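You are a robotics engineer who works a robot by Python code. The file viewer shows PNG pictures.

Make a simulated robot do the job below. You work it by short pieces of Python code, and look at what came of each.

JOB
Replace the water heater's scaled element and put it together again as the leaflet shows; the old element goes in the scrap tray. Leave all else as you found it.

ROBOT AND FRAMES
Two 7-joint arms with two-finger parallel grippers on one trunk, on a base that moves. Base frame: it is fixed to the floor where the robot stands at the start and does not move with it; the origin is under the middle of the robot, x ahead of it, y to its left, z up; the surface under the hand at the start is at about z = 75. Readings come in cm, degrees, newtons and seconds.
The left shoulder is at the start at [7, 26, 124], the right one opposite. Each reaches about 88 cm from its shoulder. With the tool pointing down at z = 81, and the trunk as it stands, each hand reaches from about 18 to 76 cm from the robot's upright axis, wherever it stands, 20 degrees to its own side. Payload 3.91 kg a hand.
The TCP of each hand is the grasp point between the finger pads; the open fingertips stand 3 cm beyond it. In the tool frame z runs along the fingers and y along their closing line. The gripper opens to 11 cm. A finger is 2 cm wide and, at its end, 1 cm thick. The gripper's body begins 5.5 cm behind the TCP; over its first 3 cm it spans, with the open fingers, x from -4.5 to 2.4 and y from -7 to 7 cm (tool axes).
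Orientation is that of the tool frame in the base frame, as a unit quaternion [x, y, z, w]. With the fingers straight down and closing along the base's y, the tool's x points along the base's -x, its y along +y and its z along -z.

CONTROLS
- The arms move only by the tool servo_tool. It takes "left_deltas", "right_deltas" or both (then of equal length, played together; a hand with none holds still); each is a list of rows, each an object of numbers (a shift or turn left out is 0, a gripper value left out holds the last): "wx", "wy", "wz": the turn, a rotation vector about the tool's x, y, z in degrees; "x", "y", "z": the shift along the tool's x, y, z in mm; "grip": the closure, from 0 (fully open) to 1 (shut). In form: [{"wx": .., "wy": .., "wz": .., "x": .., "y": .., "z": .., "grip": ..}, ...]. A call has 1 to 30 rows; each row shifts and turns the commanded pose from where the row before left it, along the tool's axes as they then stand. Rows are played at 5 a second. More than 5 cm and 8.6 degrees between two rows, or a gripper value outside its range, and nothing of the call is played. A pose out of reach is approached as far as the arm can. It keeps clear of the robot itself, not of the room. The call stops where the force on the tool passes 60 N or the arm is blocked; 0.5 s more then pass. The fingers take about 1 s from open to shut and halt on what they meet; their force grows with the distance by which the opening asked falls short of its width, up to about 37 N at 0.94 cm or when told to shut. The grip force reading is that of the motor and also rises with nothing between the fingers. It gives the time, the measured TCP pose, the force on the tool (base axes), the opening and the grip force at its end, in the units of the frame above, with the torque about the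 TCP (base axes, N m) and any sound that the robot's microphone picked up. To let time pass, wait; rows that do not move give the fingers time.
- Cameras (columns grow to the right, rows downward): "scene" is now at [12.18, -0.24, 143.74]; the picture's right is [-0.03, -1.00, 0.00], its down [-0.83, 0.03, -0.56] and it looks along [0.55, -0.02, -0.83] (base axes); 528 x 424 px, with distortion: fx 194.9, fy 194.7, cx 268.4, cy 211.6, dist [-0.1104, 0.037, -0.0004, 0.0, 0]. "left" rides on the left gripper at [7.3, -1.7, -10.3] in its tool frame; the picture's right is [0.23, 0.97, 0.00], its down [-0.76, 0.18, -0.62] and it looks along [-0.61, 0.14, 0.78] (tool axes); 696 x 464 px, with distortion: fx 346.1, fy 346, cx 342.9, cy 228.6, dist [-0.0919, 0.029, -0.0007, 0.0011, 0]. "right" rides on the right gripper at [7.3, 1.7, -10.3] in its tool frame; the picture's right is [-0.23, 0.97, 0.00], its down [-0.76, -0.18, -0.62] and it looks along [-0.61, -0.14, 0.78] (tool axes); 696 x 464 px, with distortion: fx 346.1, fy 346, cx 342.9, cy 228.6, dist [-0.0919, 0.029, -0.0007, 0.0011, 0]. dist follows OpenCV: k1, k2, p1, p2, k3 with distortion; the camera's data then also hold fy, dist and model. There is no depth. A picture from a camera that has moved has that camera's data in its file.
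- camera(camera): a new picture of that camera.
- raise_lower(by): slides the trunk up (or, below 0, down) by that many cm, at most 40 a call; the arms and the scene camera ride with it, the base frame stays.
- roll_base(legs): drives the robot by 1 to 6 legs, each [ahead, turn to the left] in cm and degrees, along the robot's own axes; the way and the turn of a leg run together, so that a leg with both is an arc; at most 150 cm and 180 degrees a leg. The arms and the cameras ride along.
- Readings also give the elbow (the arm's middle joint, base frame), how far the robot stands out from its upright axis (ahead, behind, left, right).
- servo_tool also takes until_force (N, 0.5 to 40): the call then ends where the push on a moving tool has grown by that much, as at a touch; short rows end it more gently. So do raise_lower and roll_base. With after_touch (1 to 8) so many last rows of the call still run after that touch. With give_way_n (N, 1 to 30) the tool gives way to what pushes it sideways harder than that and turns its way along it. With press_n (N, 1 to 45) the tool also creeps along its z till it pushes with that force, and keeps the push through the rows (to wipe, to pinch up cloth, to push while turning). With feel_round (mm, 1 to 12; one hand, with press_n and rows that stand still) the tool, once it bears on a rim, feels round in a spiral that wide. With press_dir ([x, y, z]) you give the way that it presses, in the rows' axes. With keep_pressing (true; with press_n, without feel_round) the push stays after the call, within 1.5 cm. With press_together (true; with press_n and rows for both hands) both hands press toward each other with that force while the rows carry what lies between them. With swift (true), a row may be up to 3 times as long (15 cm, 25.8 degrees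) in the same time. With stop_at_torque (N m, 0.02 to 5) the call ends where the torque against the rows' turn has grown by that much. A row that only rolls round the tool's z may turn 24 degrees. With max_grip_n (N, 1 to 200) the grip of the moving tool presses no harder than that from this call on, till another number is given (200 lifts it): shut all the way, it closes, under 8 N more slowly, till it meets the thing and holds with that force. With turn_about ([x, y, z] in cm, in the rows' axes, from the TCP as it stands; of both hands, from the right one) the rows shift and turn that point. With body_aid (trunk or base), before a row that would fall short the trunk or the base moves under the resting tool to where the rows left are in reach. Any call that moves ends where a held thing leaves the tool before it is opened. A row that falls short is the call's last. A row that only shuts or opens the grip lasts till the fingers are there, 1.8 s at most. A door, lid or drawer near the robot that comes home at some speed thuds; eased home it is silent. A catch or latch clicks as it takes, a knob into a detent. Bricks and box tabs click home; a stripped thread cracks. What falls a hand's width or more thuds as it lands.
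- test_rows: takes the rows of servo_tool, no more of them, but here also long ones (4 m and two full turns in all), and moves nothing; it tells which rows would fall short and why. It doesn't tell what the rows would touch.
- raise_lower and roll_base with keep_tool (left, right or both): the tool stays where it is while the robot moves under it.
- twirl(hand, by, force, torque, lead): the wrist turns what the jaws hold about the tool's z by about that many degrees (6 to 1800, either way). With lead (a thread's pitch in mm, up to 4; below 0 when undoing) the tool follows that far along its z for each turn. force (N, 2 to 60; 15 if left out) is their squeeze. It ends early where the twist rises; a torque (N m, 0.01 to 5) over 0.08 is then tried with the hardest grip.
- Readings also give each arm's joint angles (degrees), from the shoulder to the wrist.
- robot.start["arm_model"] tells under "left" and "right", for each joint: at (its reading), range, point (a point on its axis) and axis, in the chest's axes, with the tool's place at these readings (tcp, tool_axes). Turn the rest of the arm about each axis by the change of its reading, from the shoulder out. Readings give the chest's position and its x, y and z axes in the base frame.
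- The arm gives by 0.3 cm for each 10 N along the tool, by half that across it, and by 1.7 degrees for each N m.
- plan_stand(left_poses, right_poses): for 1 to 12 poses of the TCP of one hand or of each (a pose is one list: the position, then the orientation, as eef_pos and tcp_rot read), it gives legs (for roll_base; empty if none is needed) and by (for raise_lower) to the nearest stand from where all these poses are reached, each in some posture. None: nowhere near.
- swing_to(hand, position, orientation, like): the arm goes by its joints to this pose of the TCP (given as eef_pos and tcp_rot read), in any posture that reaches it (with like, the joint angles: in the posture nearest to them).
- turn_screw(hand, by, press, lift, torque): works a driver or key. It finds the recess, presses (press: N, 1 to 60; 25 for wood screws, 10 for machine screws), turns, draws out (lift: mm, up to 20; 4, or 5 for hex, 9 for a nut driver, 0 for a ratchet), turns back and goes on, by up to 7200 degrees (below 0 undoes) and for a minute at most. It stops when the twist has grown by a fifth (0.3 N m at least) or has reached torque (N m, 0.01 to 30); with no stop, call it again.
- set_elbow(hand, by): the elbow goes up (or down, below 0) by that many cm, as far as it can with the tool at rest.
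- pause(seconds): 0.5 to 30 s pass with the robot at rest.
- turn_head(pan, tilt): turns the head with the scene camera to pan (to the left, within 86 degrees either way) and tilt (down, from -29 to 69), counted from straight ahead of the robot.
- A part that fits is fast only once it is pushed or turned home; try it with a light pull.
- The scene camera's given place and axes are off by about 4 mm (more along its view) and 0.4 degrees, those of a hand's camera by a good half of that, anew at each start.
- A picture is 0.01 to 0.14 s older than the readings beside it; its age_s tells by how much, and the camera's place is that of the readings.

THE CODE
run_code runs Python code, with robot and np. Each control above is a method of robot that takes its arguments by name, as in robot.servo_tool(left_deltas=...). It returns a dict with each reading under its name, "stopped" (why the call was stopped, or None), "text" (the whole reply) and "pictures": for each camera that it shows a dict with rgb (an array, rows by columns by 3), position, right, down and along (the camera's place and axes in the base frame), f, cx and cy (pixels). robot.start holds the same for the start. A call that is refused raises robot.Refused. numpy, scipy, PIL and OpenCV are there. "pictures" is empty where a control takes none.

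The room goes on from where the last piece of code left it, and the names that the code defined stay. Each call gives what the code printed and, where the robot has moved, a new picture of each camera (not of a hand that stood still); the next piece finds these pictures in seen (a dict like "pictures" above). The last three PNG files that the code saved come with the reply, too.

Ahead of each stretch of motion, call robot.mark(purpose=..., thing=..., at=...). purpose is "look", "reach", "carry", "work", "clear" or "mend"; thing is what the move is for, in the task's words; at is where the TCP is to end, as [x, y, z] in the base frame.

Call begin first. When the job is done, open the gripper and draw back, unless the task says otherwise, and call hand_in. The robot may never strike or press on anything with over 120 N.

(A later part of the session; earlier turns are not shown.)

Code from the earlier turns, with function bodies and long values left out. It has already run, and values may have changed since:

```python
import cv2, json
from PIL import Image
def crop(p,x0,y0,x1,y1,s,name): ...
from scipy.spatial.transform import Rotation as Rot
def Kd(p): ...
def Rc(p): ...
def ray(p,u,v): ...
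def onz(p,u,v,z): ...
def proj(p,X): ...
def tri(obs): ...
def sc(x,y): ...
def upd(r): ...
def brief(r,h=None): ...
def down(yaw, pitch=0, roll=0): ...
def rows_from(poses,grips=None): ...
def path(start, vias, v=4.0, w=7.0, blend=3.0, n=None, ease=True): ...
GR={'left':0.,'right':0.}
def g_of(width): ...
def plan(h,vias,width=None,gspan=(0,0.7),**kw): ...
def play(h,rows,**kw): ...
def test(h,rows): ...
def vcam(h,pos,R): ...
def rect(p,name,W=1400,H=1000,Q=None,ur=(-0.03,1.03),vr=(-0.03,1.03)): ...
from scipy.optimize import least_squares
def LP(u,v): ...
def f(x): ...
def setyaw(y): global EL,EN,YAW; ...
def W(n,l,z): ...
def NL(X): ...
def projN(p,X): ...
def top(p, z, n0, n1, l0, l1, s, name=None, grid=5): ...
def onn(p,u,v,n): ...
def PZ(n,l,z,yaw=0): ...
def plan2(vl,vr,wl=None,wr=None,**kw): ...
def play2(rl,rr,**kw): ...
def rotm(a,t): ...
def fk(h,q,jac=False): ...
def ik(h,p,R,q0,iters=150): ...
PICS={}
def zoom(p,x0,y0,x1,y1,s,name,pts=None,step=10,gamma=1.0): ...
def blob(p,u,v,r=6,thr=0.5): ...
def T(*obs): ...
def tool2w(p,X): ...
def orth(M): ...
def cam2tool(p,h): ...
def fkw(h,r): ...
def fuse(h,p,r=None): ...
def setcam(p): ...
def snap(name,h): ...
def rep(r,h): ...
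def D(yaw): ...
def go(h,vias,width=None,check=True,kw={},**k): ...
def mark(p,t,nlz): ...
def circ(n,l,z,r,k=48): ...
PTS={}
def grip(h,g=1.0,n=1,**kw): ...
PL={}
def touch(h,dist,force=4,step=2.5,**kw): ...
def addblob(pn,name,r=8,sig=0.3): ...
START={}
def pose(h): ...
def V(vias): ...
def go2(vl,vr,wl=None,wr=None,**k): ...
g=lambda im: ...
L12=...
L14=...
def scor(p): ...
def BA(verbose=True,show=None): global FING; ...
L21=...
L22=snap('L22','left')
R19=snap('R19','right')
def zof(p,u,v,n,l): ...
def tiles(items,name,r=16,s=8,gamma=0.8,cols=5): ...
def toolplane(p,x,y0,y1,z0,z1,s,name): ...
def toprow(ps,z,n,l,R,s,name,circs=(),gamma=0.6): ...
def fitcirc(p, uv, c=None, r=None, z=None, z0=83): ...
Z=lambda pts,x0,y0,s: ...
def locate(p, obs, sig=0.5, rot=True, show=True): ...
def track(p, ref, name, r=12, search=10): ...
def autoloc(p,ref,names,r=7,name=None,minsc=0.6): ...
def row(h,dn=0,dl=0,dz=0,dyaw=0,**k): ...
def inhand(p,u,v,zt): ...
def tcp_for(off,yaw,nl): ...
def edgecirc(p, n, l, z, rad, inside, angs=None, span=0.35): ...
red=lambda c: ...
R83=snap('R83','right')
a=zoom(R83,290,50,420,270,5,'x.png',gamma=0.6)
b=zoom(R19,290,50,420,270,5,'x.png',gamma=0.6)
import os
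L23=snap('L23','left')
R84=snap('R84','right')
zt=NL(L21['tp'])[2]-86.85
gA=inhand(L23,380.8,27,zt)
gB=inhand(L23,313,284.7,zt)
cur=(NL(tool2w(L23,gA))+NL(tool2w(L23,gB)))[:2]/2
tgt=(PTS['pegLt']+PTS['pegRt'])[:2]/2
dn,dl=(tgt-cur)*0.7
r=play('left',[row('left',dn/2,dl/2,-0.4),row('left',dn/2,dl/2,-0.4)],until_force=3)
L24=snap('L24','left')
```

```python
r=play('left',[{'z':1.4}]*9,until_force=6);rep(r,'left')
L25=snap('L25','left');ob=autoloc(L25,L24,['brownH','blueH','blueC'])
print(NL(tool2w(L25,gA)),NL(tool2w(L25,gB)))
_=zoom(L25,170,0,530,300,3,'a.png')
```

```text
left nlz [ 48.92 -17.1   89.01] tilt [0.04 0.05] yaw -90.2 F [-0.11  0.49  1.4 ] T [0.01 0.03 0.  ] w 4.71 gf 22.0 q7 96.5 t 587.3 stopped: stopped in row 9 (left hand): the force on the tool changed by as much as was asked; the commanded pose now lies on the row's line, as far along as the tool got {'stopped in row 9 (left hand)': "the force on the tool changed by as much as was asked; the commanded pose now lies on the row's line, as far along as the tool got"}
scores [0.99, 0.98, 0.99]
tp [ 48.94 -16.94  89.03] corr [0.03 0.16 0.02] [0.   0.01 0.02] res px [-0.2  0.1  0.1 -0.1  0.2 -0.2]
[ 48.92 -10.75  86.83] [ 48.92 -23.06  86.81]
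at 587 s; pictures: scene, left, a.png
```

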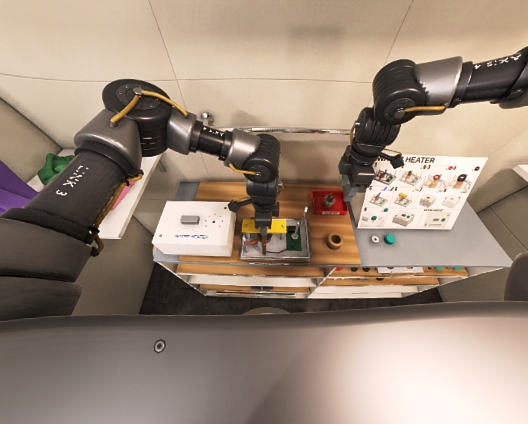

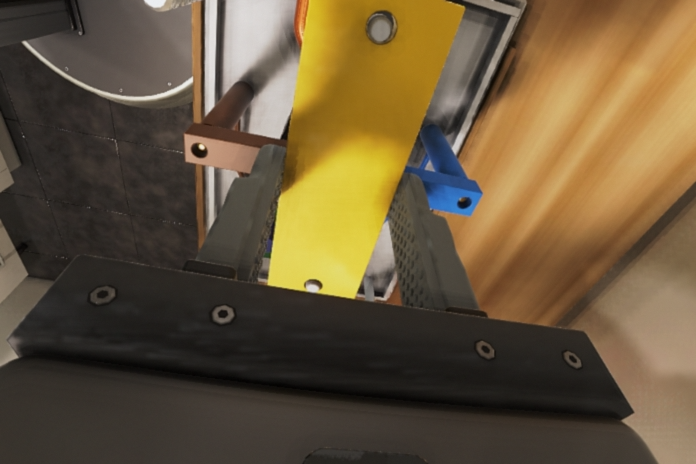

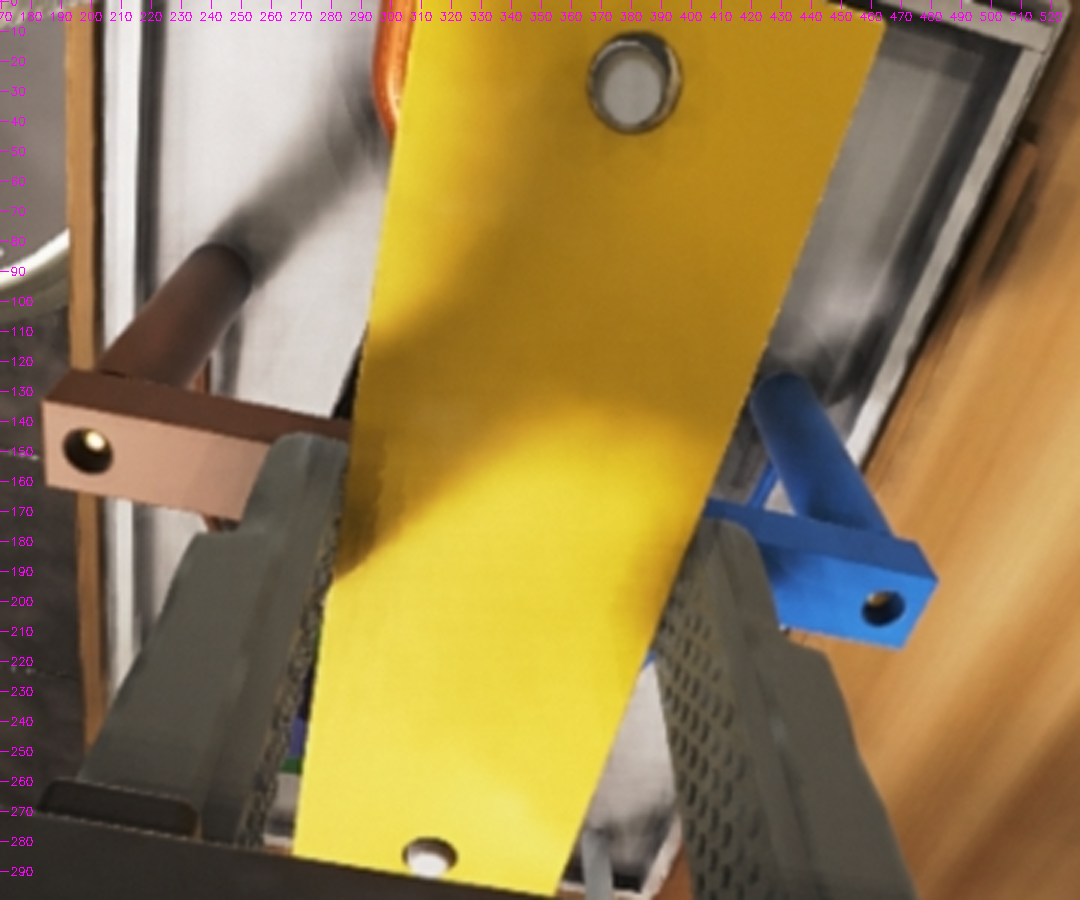

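```python
CV=PL['cover']
mark('clear','yellow guard',(49,-14.5,96))
r=play('left',[{'grip':g_of(5.4)},{'grip':g_of(6.1)}]);L26=snap('L26','left')
r=go('left',[(48.92,-17.1,94,-90),(49,-14.6,96,-90)],v=3.0,blend=1.2)
L27=snap('L27','left');_=zoom(L27,170,0,530,290,3,'b.png')
mark('reach','cover',(CV[0],CV[1],90.05))
r=go('left',[(CV[0],CV[1]-2,96.5,-90),(CV[0],CV[1],93.5,-90)],width=4.4,v=3.6,blend=1.5)
L28=snap('L28','left');_=zoom(L28,200,30,500,300,4,'a.png')
```

```text
left nlz [ 48.88 -14.51  96.03] tilt [0.1  0.04] yaw -89.6 F [0.34 0.5  0.2 ] T [-0.01  0.04 -0.05] w 6.11 gf 0.1 q7 99.4 t 589.7 stopped: None {}
left nlz [49.97  6.92 93.45] tilt [-0.21 -0.34] yaw -89.9 F [-0.21 -0.45  0.4 ] T [0.02 0.04 0.01] w 4.4 gf 0.0 q7 76.7 t 591.9 stopped: None {}
at 592 s; pictures: scene, left, b.png, a.png
```

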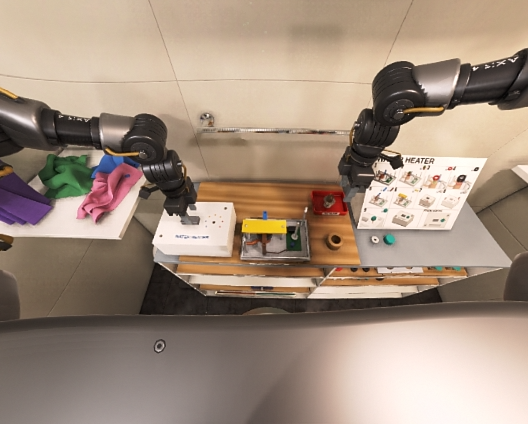

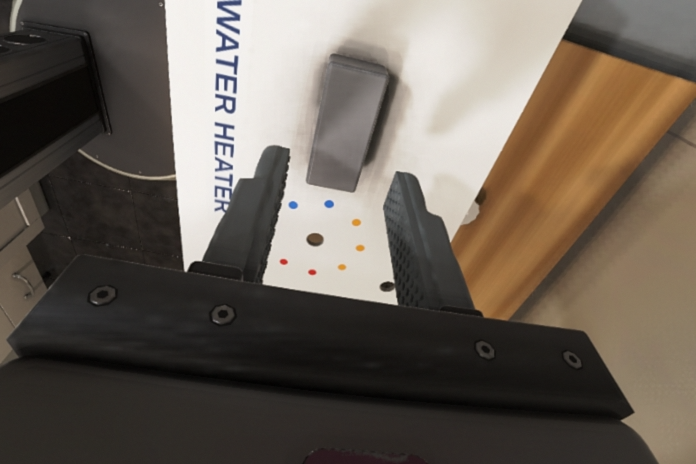

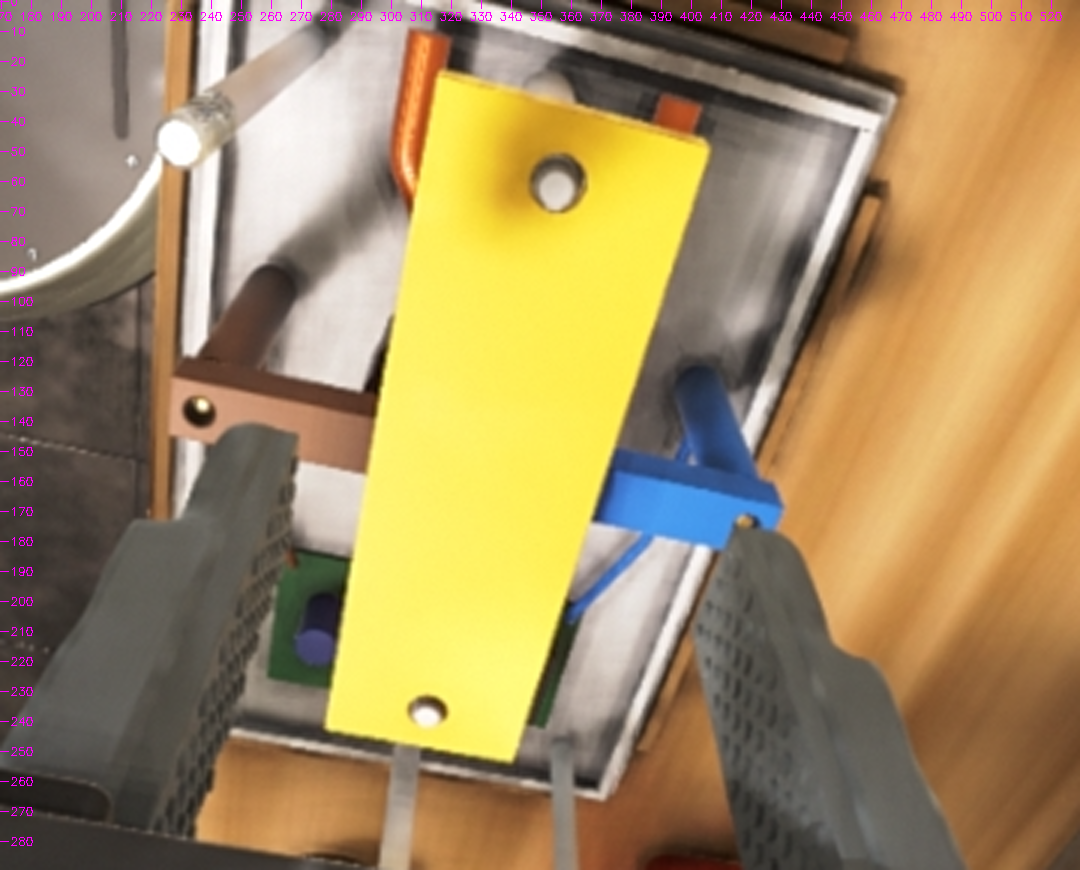

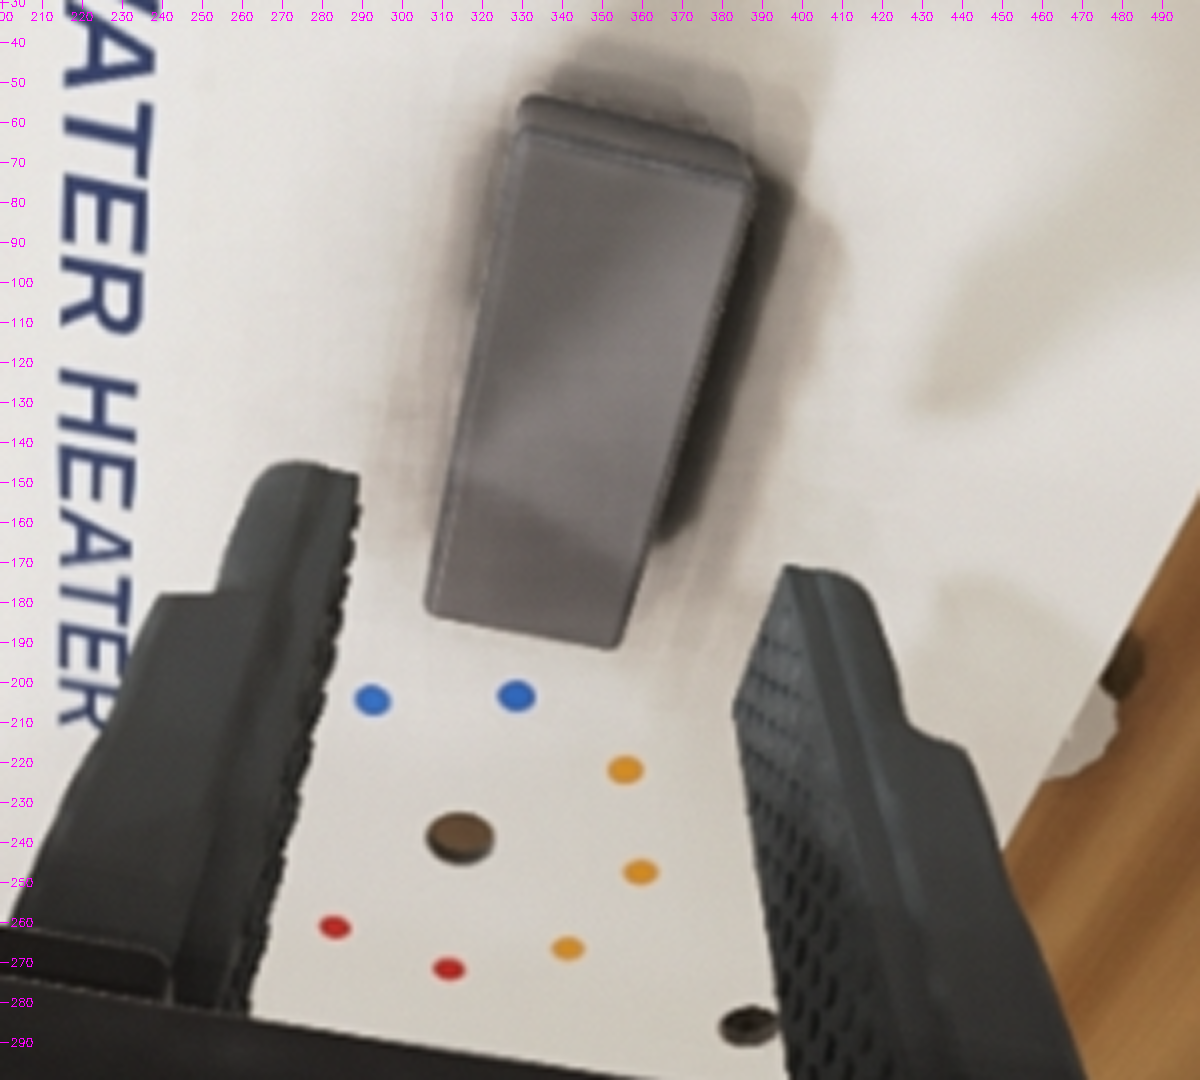

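```python
dd=[(311.7,271.5),(283.3,261),(341.5,266.3),(359.7,247.3),(355.7,221.7),(328.7,203.3),(292.7,204.2)]
sh=np.array([NL(onz(L28,*blob(L28,u,v,6),86.97))-PTS['dot%d'%i] for i,(u,v) in enumerate(dd)]);print(sh,sh.mean(0))
ref=np.array([NL(onz(L12,*blob(L12,*proj(L12,W(*PTS[k]))[0],7),87.77))-PTS[k] for k in('dot5','dot4')]);print(ref,NL(L12['tp']))
g=NL(L12['tp'])-ref.mean(0)+sh.mean(0);print(g)
START['left']=L28
r=go('left',[(g[0],g[1],90.08,-90)],v=1.5,kw=dict(until_force=5))
r=grip('left',1.0,2,max_grip_n=200);L29=snap('L29','left')
_=zoom(L29,170,0,470,310,3,'a.png');_=zoom(L14,170,0,470,310,3,'b.png')
```

```text
[[ 0.98 28.17 -0.83]
 [ 0.98 28.16 -0.83]
 [ 0.98 28.18 -0.83]
 [ 0.96 28.18 -0.83]
 [ 0.95 28.18 -0.84]
 [ 0.94 28.18 -0.83]
 [ 0.94 28.17 -0.83]] [ 0.96 28.17 -0.83]
[[ 0.03 -0.08 -0.03]
 [ 0.03 -0.09 -0.04]] [ 48.97 -21.14  90.81]
[49.9   7.12 90.01]
left nlz [49.92  6.99 89.98] tilt [0.24 0.34] yaw -90.5 F [0.2  0.68 0.1 ] T [ 0.03 -0.03 -0.01] w 4.4 gf 0.0 q7 74.9 t 593.6 stopped: None {}
left nlz [49.93  6.98 89.99] tilt [0.22 0.33] yaw -90.5 F [-0.58 -0.06  0.5 ] T [-0.02 -0.02 -0.05] w 2.54 gf 37.0 q7 74.8 t 595.0 stopped: None {'left_mean force': [-0.11, 0.0, 0.46], 'right_mean force': [0.02, 0.02, 0.02]}
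at 595 s; pictures: scene, left, a.png, b.png
```

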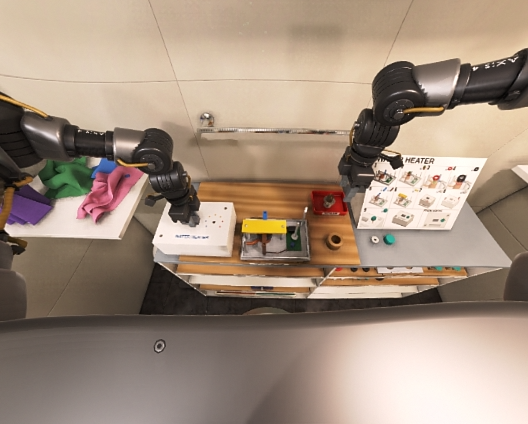

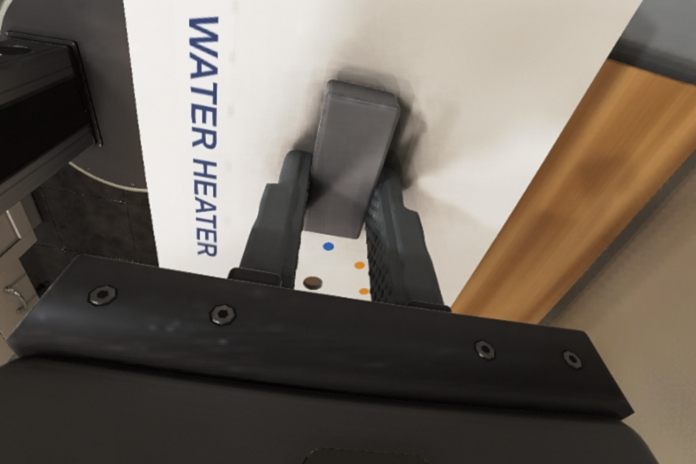

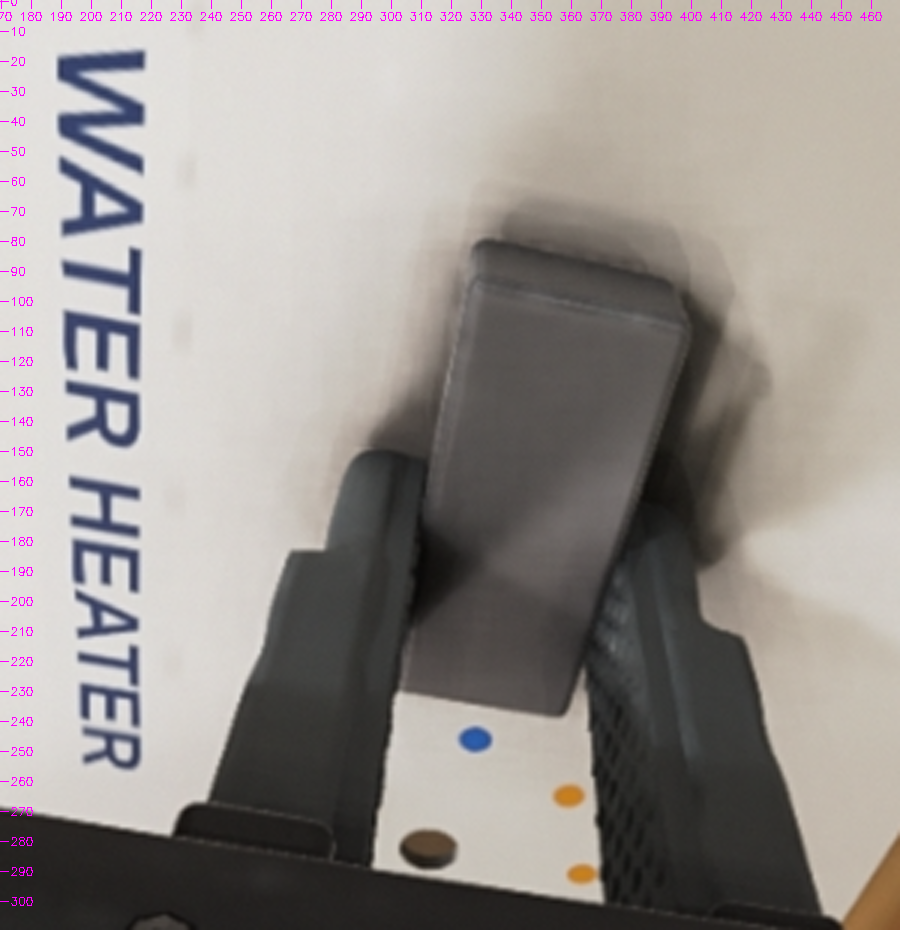

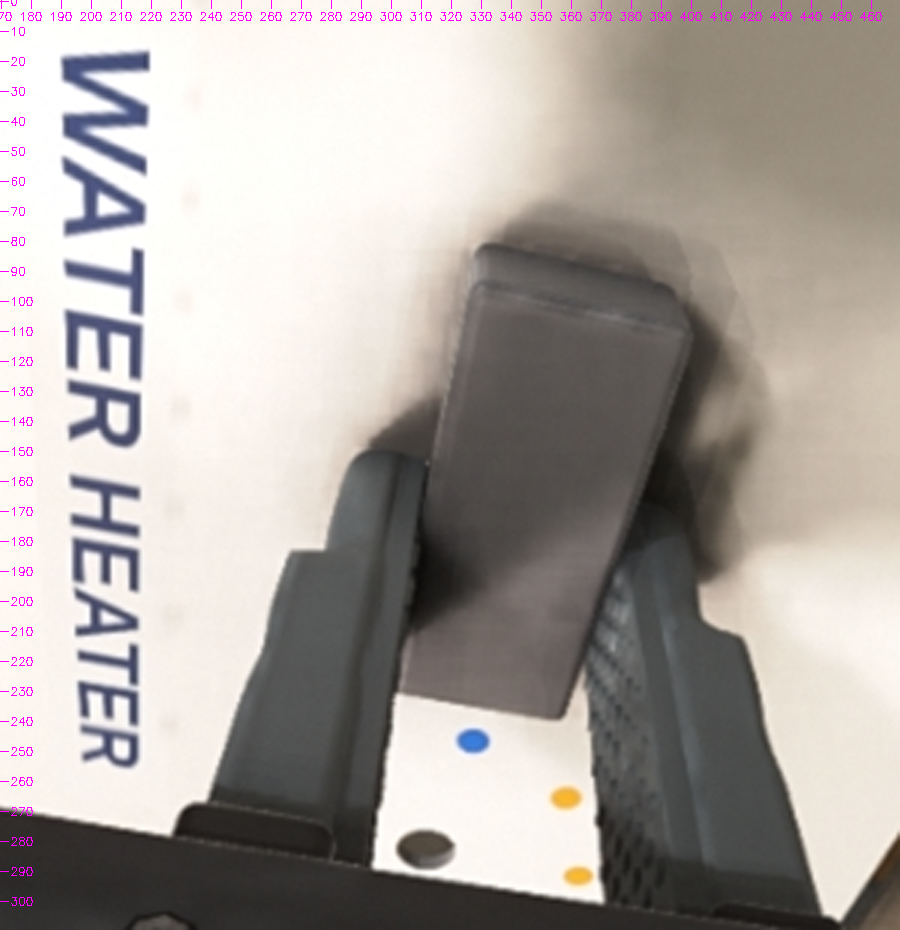

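```python
sets=[('R73','R29',['pegLt','pegRt','studL','cap']),('R74','R29',['pegLt','pegRt','studL','cap']),('R80','R22',['pegLt','pegRt','cap','shaft']),('R81','R22',['pegLt','cap','shaft']),('R82','R21',['pegLt','pegRt','cap','shaft']),
      ('R83','R19',['pegRt','cap','shaft','studR']),('L27','L18',['studL','cap','pcbFR'])]
HO=[]
for pn,rn,ks in sets:
    for k in ks:
        o,s_=track(PICS[pn],PICS[rn],k,7)
        if s_>0.7: HO.append((pn,)+o)
pics=sorted({o[0] for o in HO});C0=np.array([48.9,-21.05])
def hmove(x,P_):
    a=np.radians(x[2]);d=np.array(P_[:2])-C0
    return np.array([C0[0]+x[0]+np.cos(a)*d[0]-np.sin(a)*d[1],C0[1]+x[1]+np.sin(a)*d[0]+np.cos(a)*d[1],P_[2]])
def f(x):
    res=[]
    for i,pn in enumerate(pics):
        d=x[3+6*i:9+6*i];p=dict(PICS[pn]);p['tp']=p['tp0']+d[:3];p['tR']=Rot.from_rotvec(d[3:],degrees=True)*p['tR0'];setcam(p)
        for o in HO:
            if o[0]==pn: res+=list((np.array(projN(p,W(*hmove(x,PTS[o[1]]))))-o[2:])/0.5)
        res+=list(d/np.array([.075]*3+[.06]*3))
    return np.array(res)
s=least_squares(f,np.zeros(3+6*len(pics)));HX=s.x[:3];print(HX,np.sqrt(np.diag(np.linalg.inv(s.jac.T@s.jac)))[:3],np.sqrt((s.fun**2).mean()))
for k in('studL','studR','shaft'):print(k,hmove(HX,PTS[k]))
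# cover in hand: match text and dots between first grip and now
def cover_in_hand(p,ref=L12):
    g0=cv2.cvtColor(ref['rgb'],cv2.COLOR_RGB2GRAY);g1=cv2.cvtColor(p['rgb'],cv2.COLOR_RGB2GRAY)
    nz=lambda g:np.clip(128+3*(g.astype(np.float32)-cv2.GaussianBlur(g.astype(np.float32),(0,0),6)),0,255).astype(np.uint8)
    pts=np.array([[204,28],[204,58],[204,90],[204,112],[205,138],[205,168],[205,190],[205,208],[206,226],[206,246],[327,246.5],[358,266],[362.5,292]],np.float32)
    q,st,_=cv2.calcOpticalFlowPyrLK(nz(g0),nz(g1),pts[:,None],None,winSize=(15,15),maxLevel=1);q=q[:,0]
    X=np.array([inhand(ref,u,v,3.05) for u,v in pts])
    def ff(x):
        Xn=Rot.from_rotvec(x[3:],degrees=True).apply(X)+x[:3]
        return np.r_[(np.array(projN(p,tool2w(p,Xn))).T-q).ravel()/0.2,x[3:]/0.5]
    s=least_squares(ff,np.zeros(6),loss='soft_l1');print('cover in hand vs first grip',s.x,'rms px',np.sqrt((s.fun[:-3]**2).mean())*0.2);return s.x
x=cover_in_hand(L14);x=cover_in_hand(L29)
```

```text
[-0.05 -0.14  0.16] [0.03 0.03 0.06] 0.4142575058410817
studL [ 43.1  -10.98  89.75]
studR [ 54.65 -31.37  89.73]
shaft [ 48.81 -28.18  89.27]
cover in hand vs first grip [ 0.   -0.   -0.   -0.01  0.   -0.01] rms px 0.1866781423745401
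cover in hand vs first grip [ 0.05  0.    0.    0.18 -0.18 -0.43] rms px 0.20433102929437108
at 595 s; pictures: none, as the robot has not moved
```

```python
def cover_target(x):
    g0=NL(L12['tp'])-np.r_[ref.mean(0)[:2],0];g0=hmove(HX,g0)
    Rn=Rot.from_euler('z',HX[2],degrees=True)*L12['tR'];Ri=Rot.from_rotvec(x[3:],degrees=True)
    Rt=Rn*Ri.inv();return NL(W(*g0)-Rt.apply(x[:3])),Rt
gT,RT=cover_target(x);print(gT)
mark('carry','cover',tuple(gT))
r=go('left',[(49.9,7,104.8,RT),(gT[0],gT[1],104.8,RT),(gT[0],gT[1],103.3,RT)],v=3.4,blend=1.2)
L30=snap('L30','left');x=cover_in_hand(L30);gT,RT=cover_target(x);print(gT)
r=go('left',[(gT[0],gT[1],93.5,RT)],v=1.6,kw=dict(until_force=3))
L31=snap('L31','left');R85=snap('R85','right');x=cover_in_hand(L31)
_=zoom(R85,280,130,440,290,6,'a.png',pts=proj(R85,W(*hmove(HX,PTS['studR']))))
```

```text
[ 48.88 -21.25  90.81]
left nlz [ 48.96 -21.14 103.34] tilt [0.14 0.25] yaw -90.5 F [ 0.02 -0.45 -2.2 ] T [-0.03  0.03  0.01] w 2.54 gf 37.2 q7 101.7 t 598.7 stopped: None {}
cover in hand vs first grip [ 0.05  0.01  0.01  0.22 -0.17 -0.36] rms px 0.19583814899206511
[ 48.88 -21.24  90.81]
left nlz [ 48.89 -21.27  93.52] tilt [0.19 0.25] yaw -90.0 F [ 0.59 -0.16 -2.4 ] T [-0.02 -0.02 -0.01] w 2.54 gf 37.0 q7 101.0 t 603.3 stopped: None {}
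cover in hand vs first grip [ 0.05  0.01  0.01  0.21 -0.18 -0.35] rms px 0.19838089169368567
at 603 s; pictures: scene, left, a.png
```

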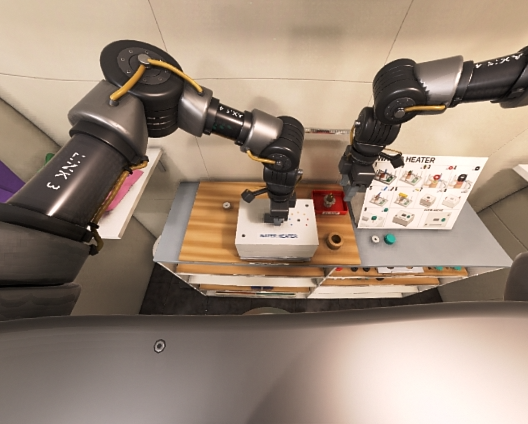

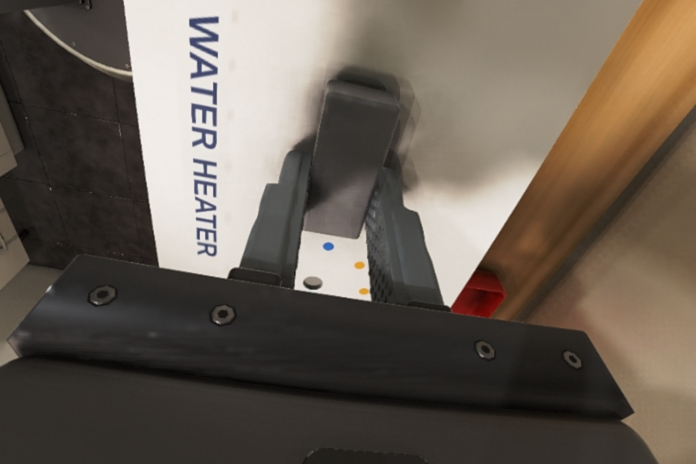

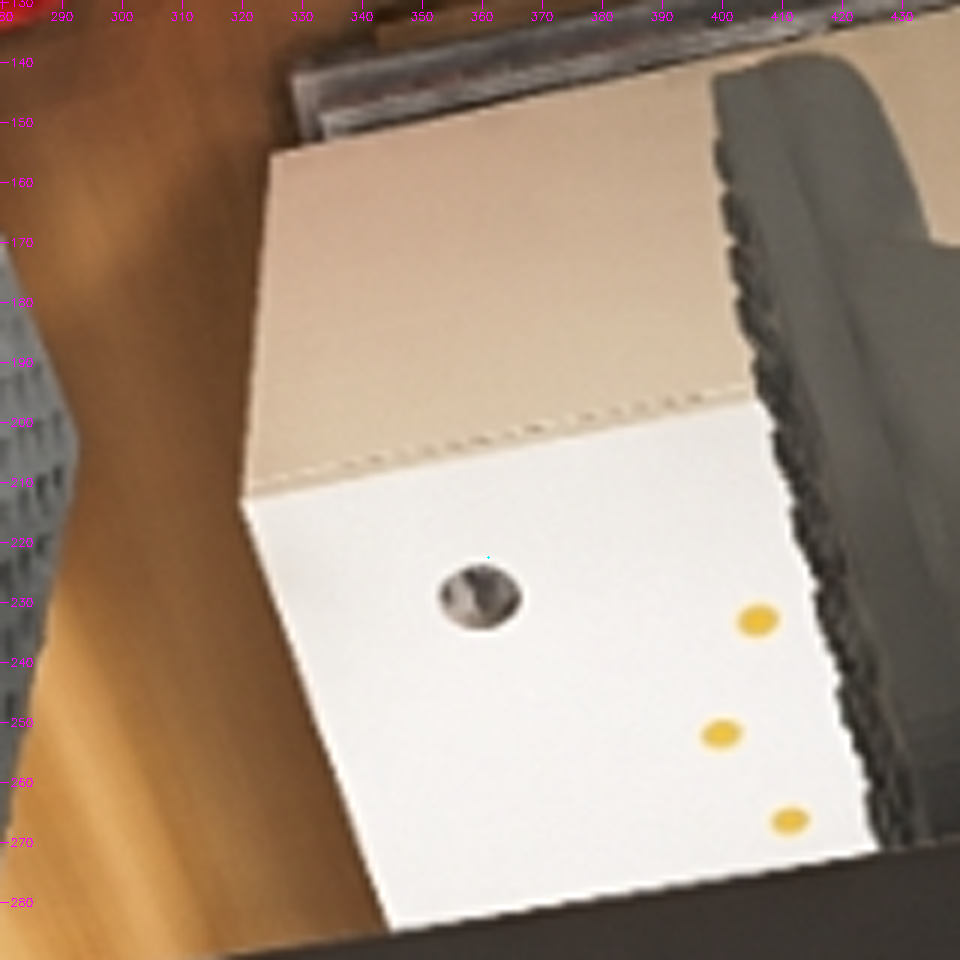

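```python
_=zoom(R84,335,195,385,245,14,'a.png',step=5,pts=proj(R84,W(*hmove(HX,PTS['studR']))))
def bgshift(a,b,box=(130,10,300,150)):
    x0,y0,x1,y1=box;g=lambda p:cv2.cvtColor(p['rgb'],cv2.COLOR_RGB2GRAY)[y0:y1,x0:x1].astype(np.float32)
    return cv2.phaseCorrelate(g(a),g(b),cv2.createHanningWindow((x1-x0,y1-y0),cv2.CV_32F))
print(bgshift(R84,R85),NL(R84['tp']),NL(R85['tp']))
zc=87.77+NL(L31['tp'])[2]-90.81
print('hole',NL(onz(R84,359.8,229,zc)),'stud model',hmove(HX,PTS['studR']))
for k,uv in (('dot2',(406,233)),('dot3',(400,252)),('dot4',(411.3,266.5))): print(k,NL(onz(R84,*blob(R85,*uv,6),zc))-hmove(HX,PTS[k]))
```

```text
((0.8193279803323321, -0.349016021612087), 0.8550369767495144) [ 53.92 -41.22 102.01] [ 53.89 -41.24 102.01]
hole [ 54.82 -31.28  90.48] stud model [ 54.65 -31.37  89.73]
dot2 [0.17 0.1  2.67]
dot3 [0.17 0.11 2.67]
dot4 [0.16 0.11 2.67]
at 603 s; pictures: a.png
```

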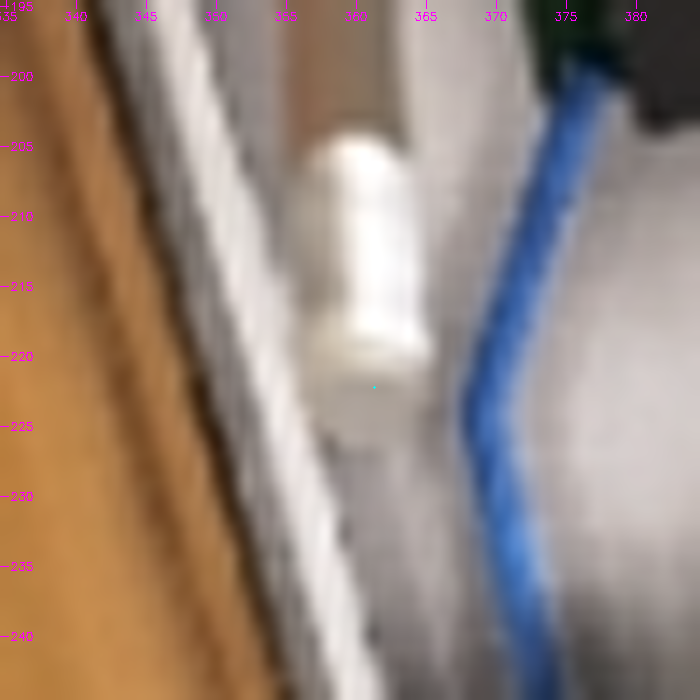

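```python
print('stud',NL(onz(R85,361.4,222.9,89.73)),'hole',NL(onz(R85,359.8,229,zc)))
mark('work','cover',tuple(gT))
rows=[row('left',-0.03,-0.01,-0.12,dyaw=-0.2)]+[row('left',0,0,-0.2) for _ in range(16)]
r=play('left',rows,until_force=6);rep(r,'left')
L32=snap('L32','left');R86=snap('R86','right');x=cover_in_hand(L32)
_=zoom(R86,280,120,440,280,6,'a.png');_=zoom(L32,250,200,420,310,6,'b.png')
```

```text
stud [ 54.63 -31.31  89.73] hole [ 54.8  -31.3   90.48]
left nlz [ 48.97 -21.43  90.82] tilt [0.15 0.31] yaw -90.1 F [ 0.38 -0.61 -2.4 ] T [-0.02  0.06 -0.05] w 2.54 gf 36.9 q7 99.9 t 606.9 stopped: stopped in row 16 (left hand): the force on the tool changed by as much as was asked; the commanded pose now lies on the row's line, as far along as the tool got {'stopped in row 16 (left hand)': "the force on the tool changed by as much as was asked; the commanded pose now lies on the row's line, as far along as the tool got"}
cover in hand vs first grip [ 0.05  0.    0.01  0.15 -0.18 -0.3 ] rms px 0.28151725748300743
at 607 s; pictures: scene, left, a.png, b.png
```

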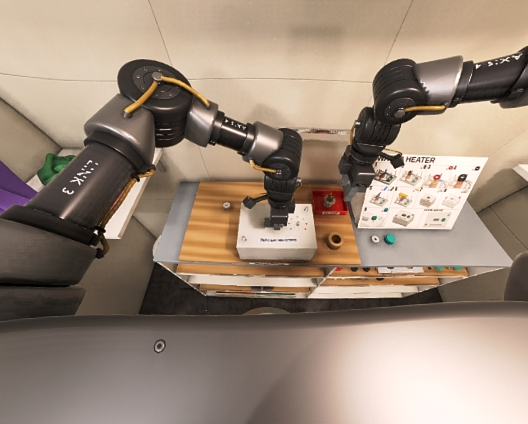

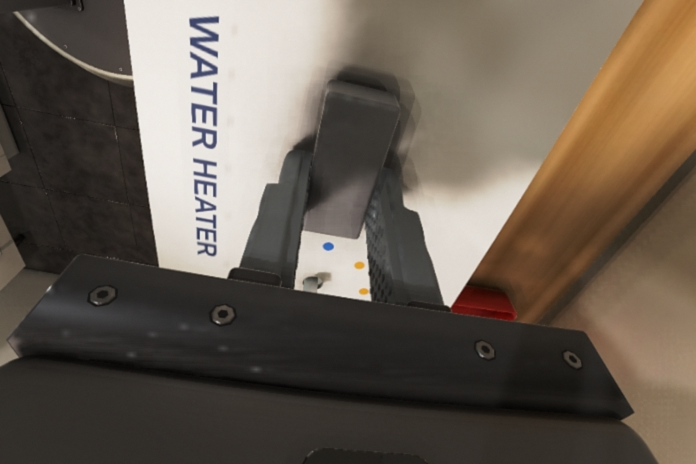

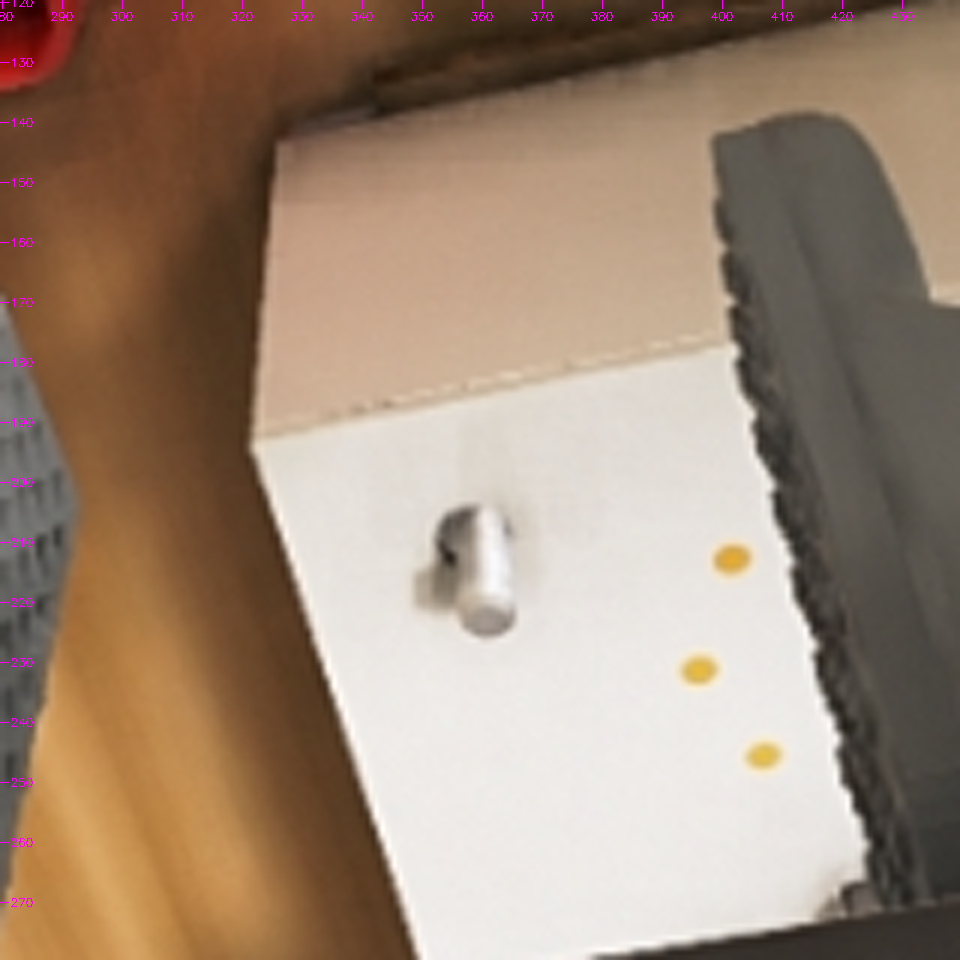

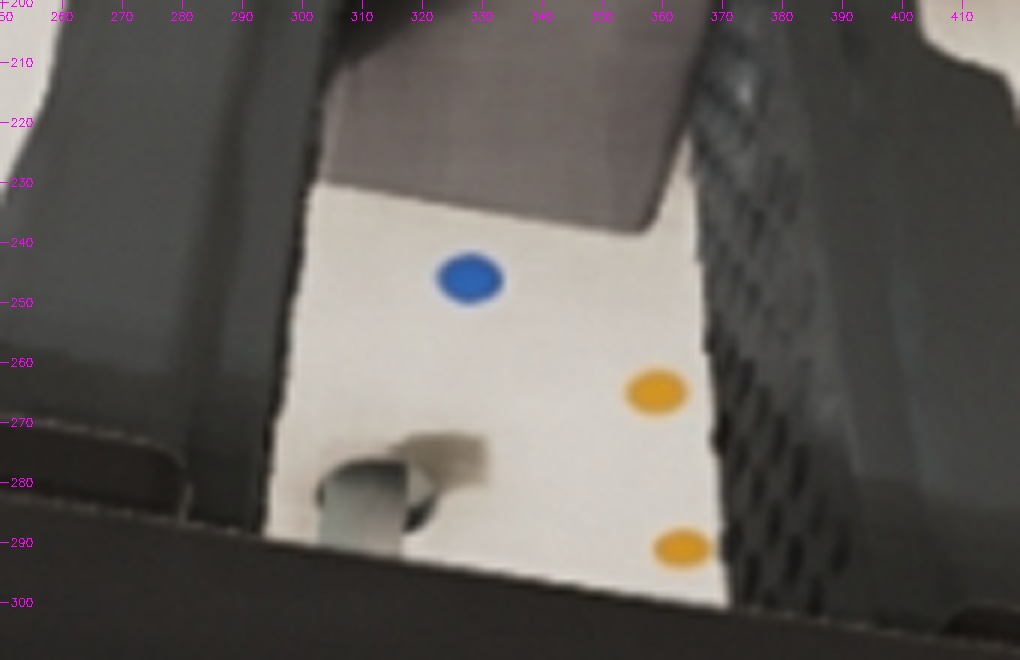

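```python
r=play('left',[row('left',-0.1,0.03,0),{},{'grip':g_of(3.5)},{'grip':g_of(4.4)}]);rep(r,'left')
L33=snap('L33','left');R87=snap('R87','right')
NR=PL['nutR'][:2];NLF=PL['nutL'][:2]
mark('reach','the two cover nuts',(*NLF,80.6))
r=go2([(48.9,-21.3,96,-90),(55,-6,95.5,-90),(*NLF,88,-90),(*NLF,83.5,-90)],[(51,-52,97,180),(*NR,88,-90),(*NR,81.5,-90)],4.4,4.4,v=3.5,w=8.2,blend=1.6,ease=False)
L34=snap('L34','left');R88=snap('R88','right')
a=zoom(L34,280,90,400,220,6,'x.png');b=zoom(R88,280,90,400,220,6,'x.png');os.remove('x.png');Image.fromarray(np.hstack([a,b])).save('a.png')
_=zoom(R87,280,120,440,280,6,'b.png')
```

```text
left nlz [ 48.8  -21.38  90.9 ] tilt [0.11 0.29] yaw -90.5 F [ 0.33 -0.48  0.  ] T [-0.04 -0.01  0.01] w 4.38 gf 0.1 q7 99.7 t 608.4 stopped: None {'left_mean force': [0.13, 0.0, -0.9], 'right_mean force': [0.31, -0.08, -0.21]}
left nlz [63.02 -0.71 83.44] tilt [ 0.06 -0.21] yaw -90.0 F [ 0.01 -0.22 -0.5 ] T [-0.03  0.    0.01] w 4.38 gf 0.1 q7 61.7 t 613.7 stopped: None {}
right nlz [ 49.41 -60.74  81.65] tilt [-0.31 -0.  ] yaw -89.9 F [-0.94  0.1  -1.  ] T [0.02 0.02 0.01] w 4.41 gf 0.1 q7 -134.6 t 613.7 stopped: None {}
at 614 s; pictures: scene, right, left, a.png, b.png
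```

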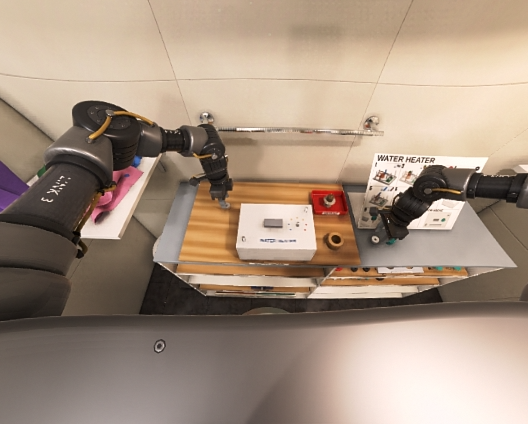

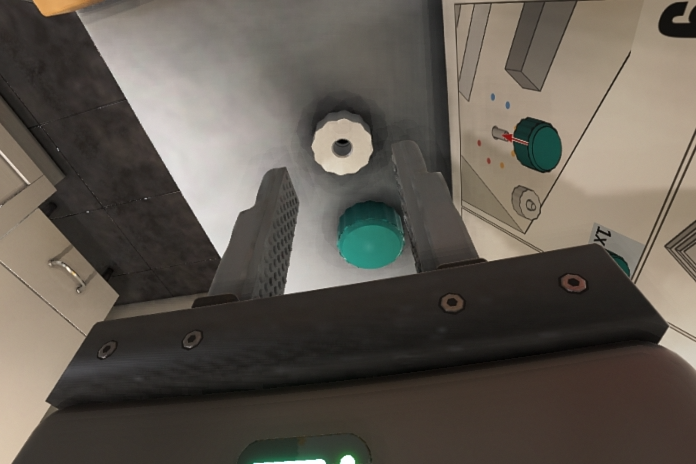

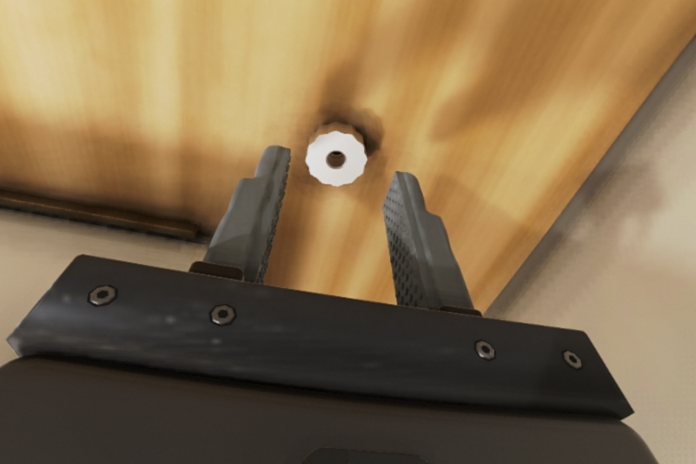

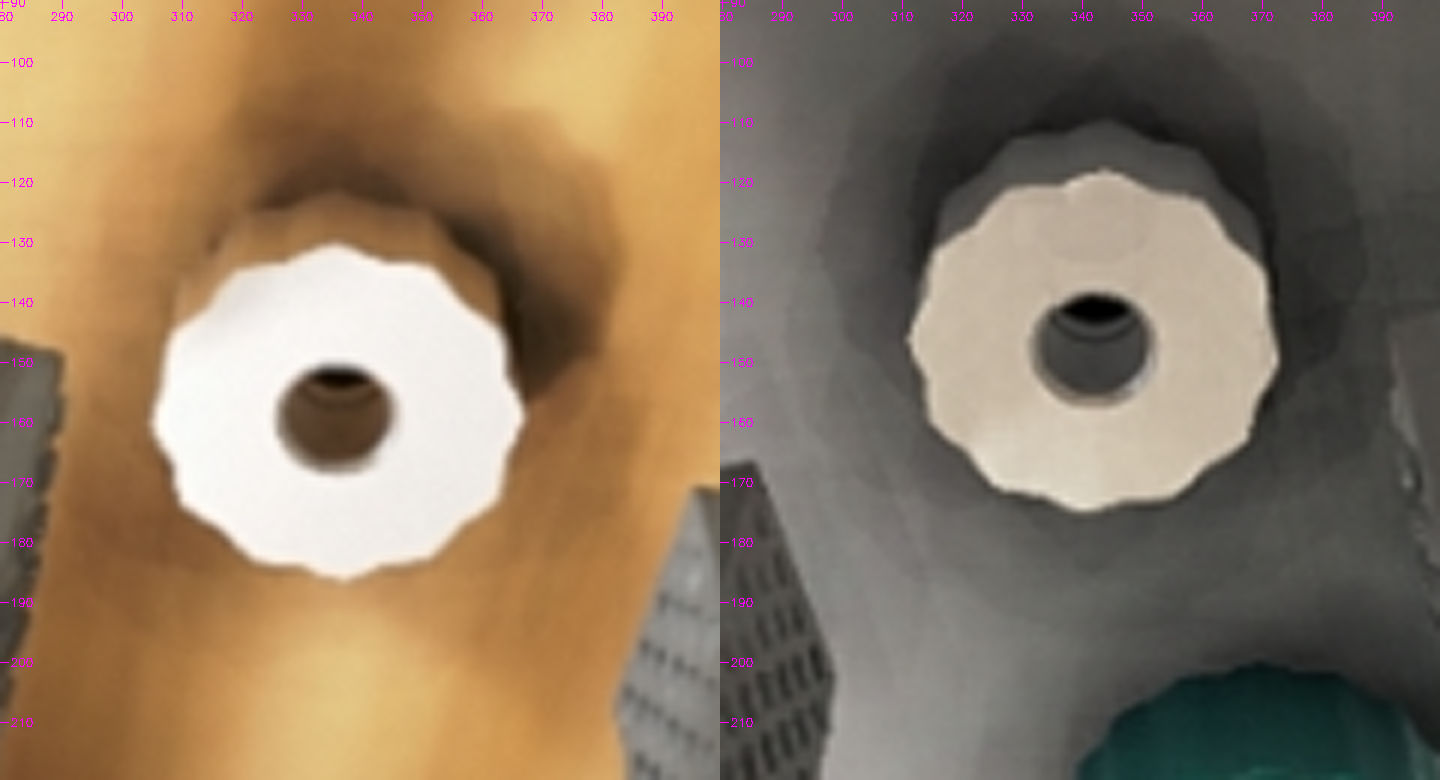

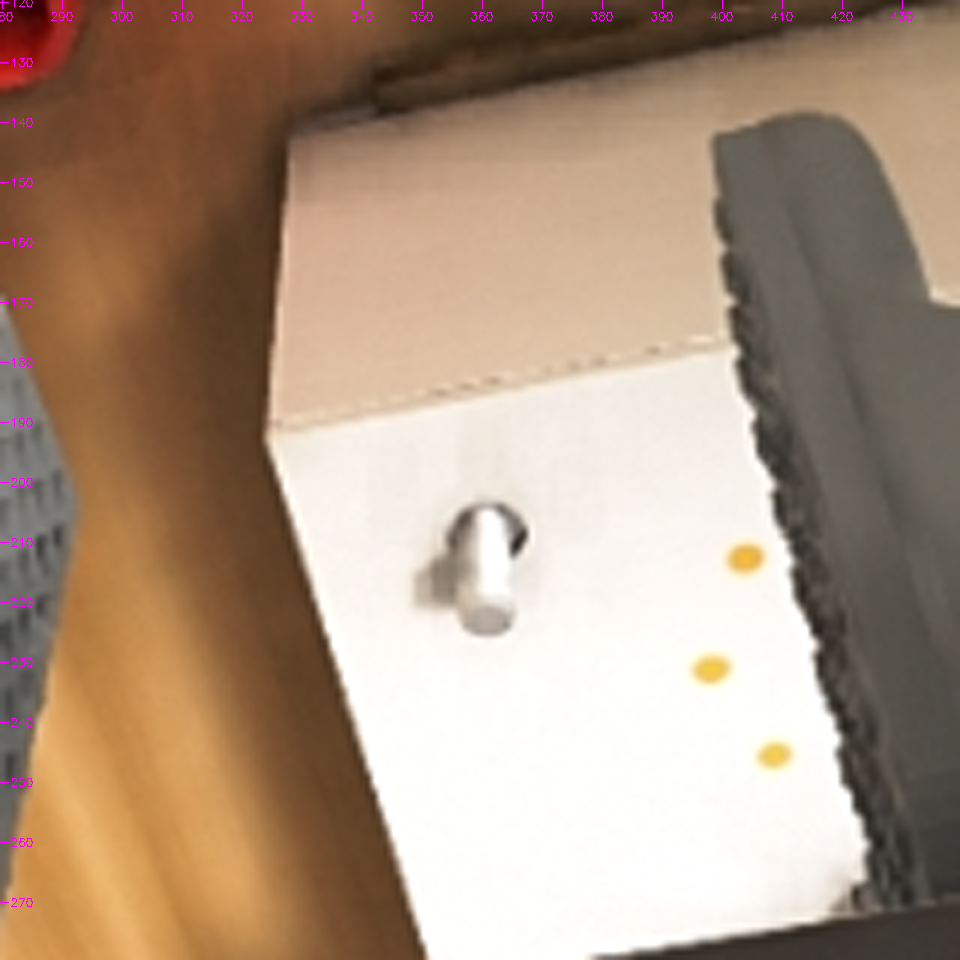

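```python
a=NL(onz(L34,335.7,159.3,78.45));b=NL(onz(R88,342,147.8,76.45));print(a,b)
START['left']=L34;START['right']=R88
pl=path((L34['tp'],L34['tR']),V([(a[0],a[1],80.5,-90)]),v=1.3,n=4);pr=path((R88['tp'],R88['tR']),V([(b[0]+0.02,b[1]-0.03,78.45,-90)]),v=1.3,n=4);START.clear()
r=upd(robot.servo_tool(left_deltas=rows_from(pl),right_deltas=rows_from(pr),until_force=4));rep(r,'left');rep(r,'right')
if not r['stopped']:
    rows=[{'grip':1.0},{},{}]
    r=upd(robot.servo_tool(left_deltas=rows,right_deltas=rows,max_grip_n=22));GR['left']=GR['right']=1.0;rep(r,'left');rep(r,'right')
L35=snap('L35','left');R89=snap('R89','right')
a=zoom(L35,280,110,400,240,6,'x.png');b=zoom(R89,280,110,400,240,6,'x.png');os.remove('x.png');Image.fromarray(np.hstack([a,b])).save('a.png')
```

```text
[62.88 -0.86 78.45] [ 49.42 -60.54  76.45]
left nlz [62.97 -0.89 80.48] tilt [ 0.13 -0.18] yaw -90.0 F [-0.8 -0.3 -0.2] T [ 0.    0.   -0.02] w 4.38 gf 0.1 q7 60.4 t 615.4 stopped: None {}
right nlz [ 49.41 -60.45  78.54] tilt [ 0.31 -0.11] yaw -90.0 F [-0.27 -0.1   0.1 ] T [-0.06  0.02  0.01] w 4.41 gf 0.0 q7 -136.2 t 615.4 stopped: None {}
left nlz [62.91 -0.93 80.45] tilt [ 0.18 -0.11] yaw -90.1 F [-0.24  0.44  0.1 ] T [0.02 0.01 0.  ] w 2.88 gf 21.3 q7 60.4 t 616.9 stopped: None {'left_mean force': [-0.1, 0.06, 0.19], 'right_mean force': [-0.18, 0.21, 0.07]}
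right nlz [ 49.39 -60.5   78.62] tilt [ 0.23 -0.06] yaw -89.9 F [-0.16  0.84  0.9 ] T [-0.    0.04  0.01] w 2.95 gf 20.8 q7 -136.3 t 616.9 stopped: None {'left_mean force': [-0.1, 0.06, 0.19], 'right_mean force': [-0.18, 0.21, 0.07]}
at 617 s; pictures: scene, right, left, a.png
```

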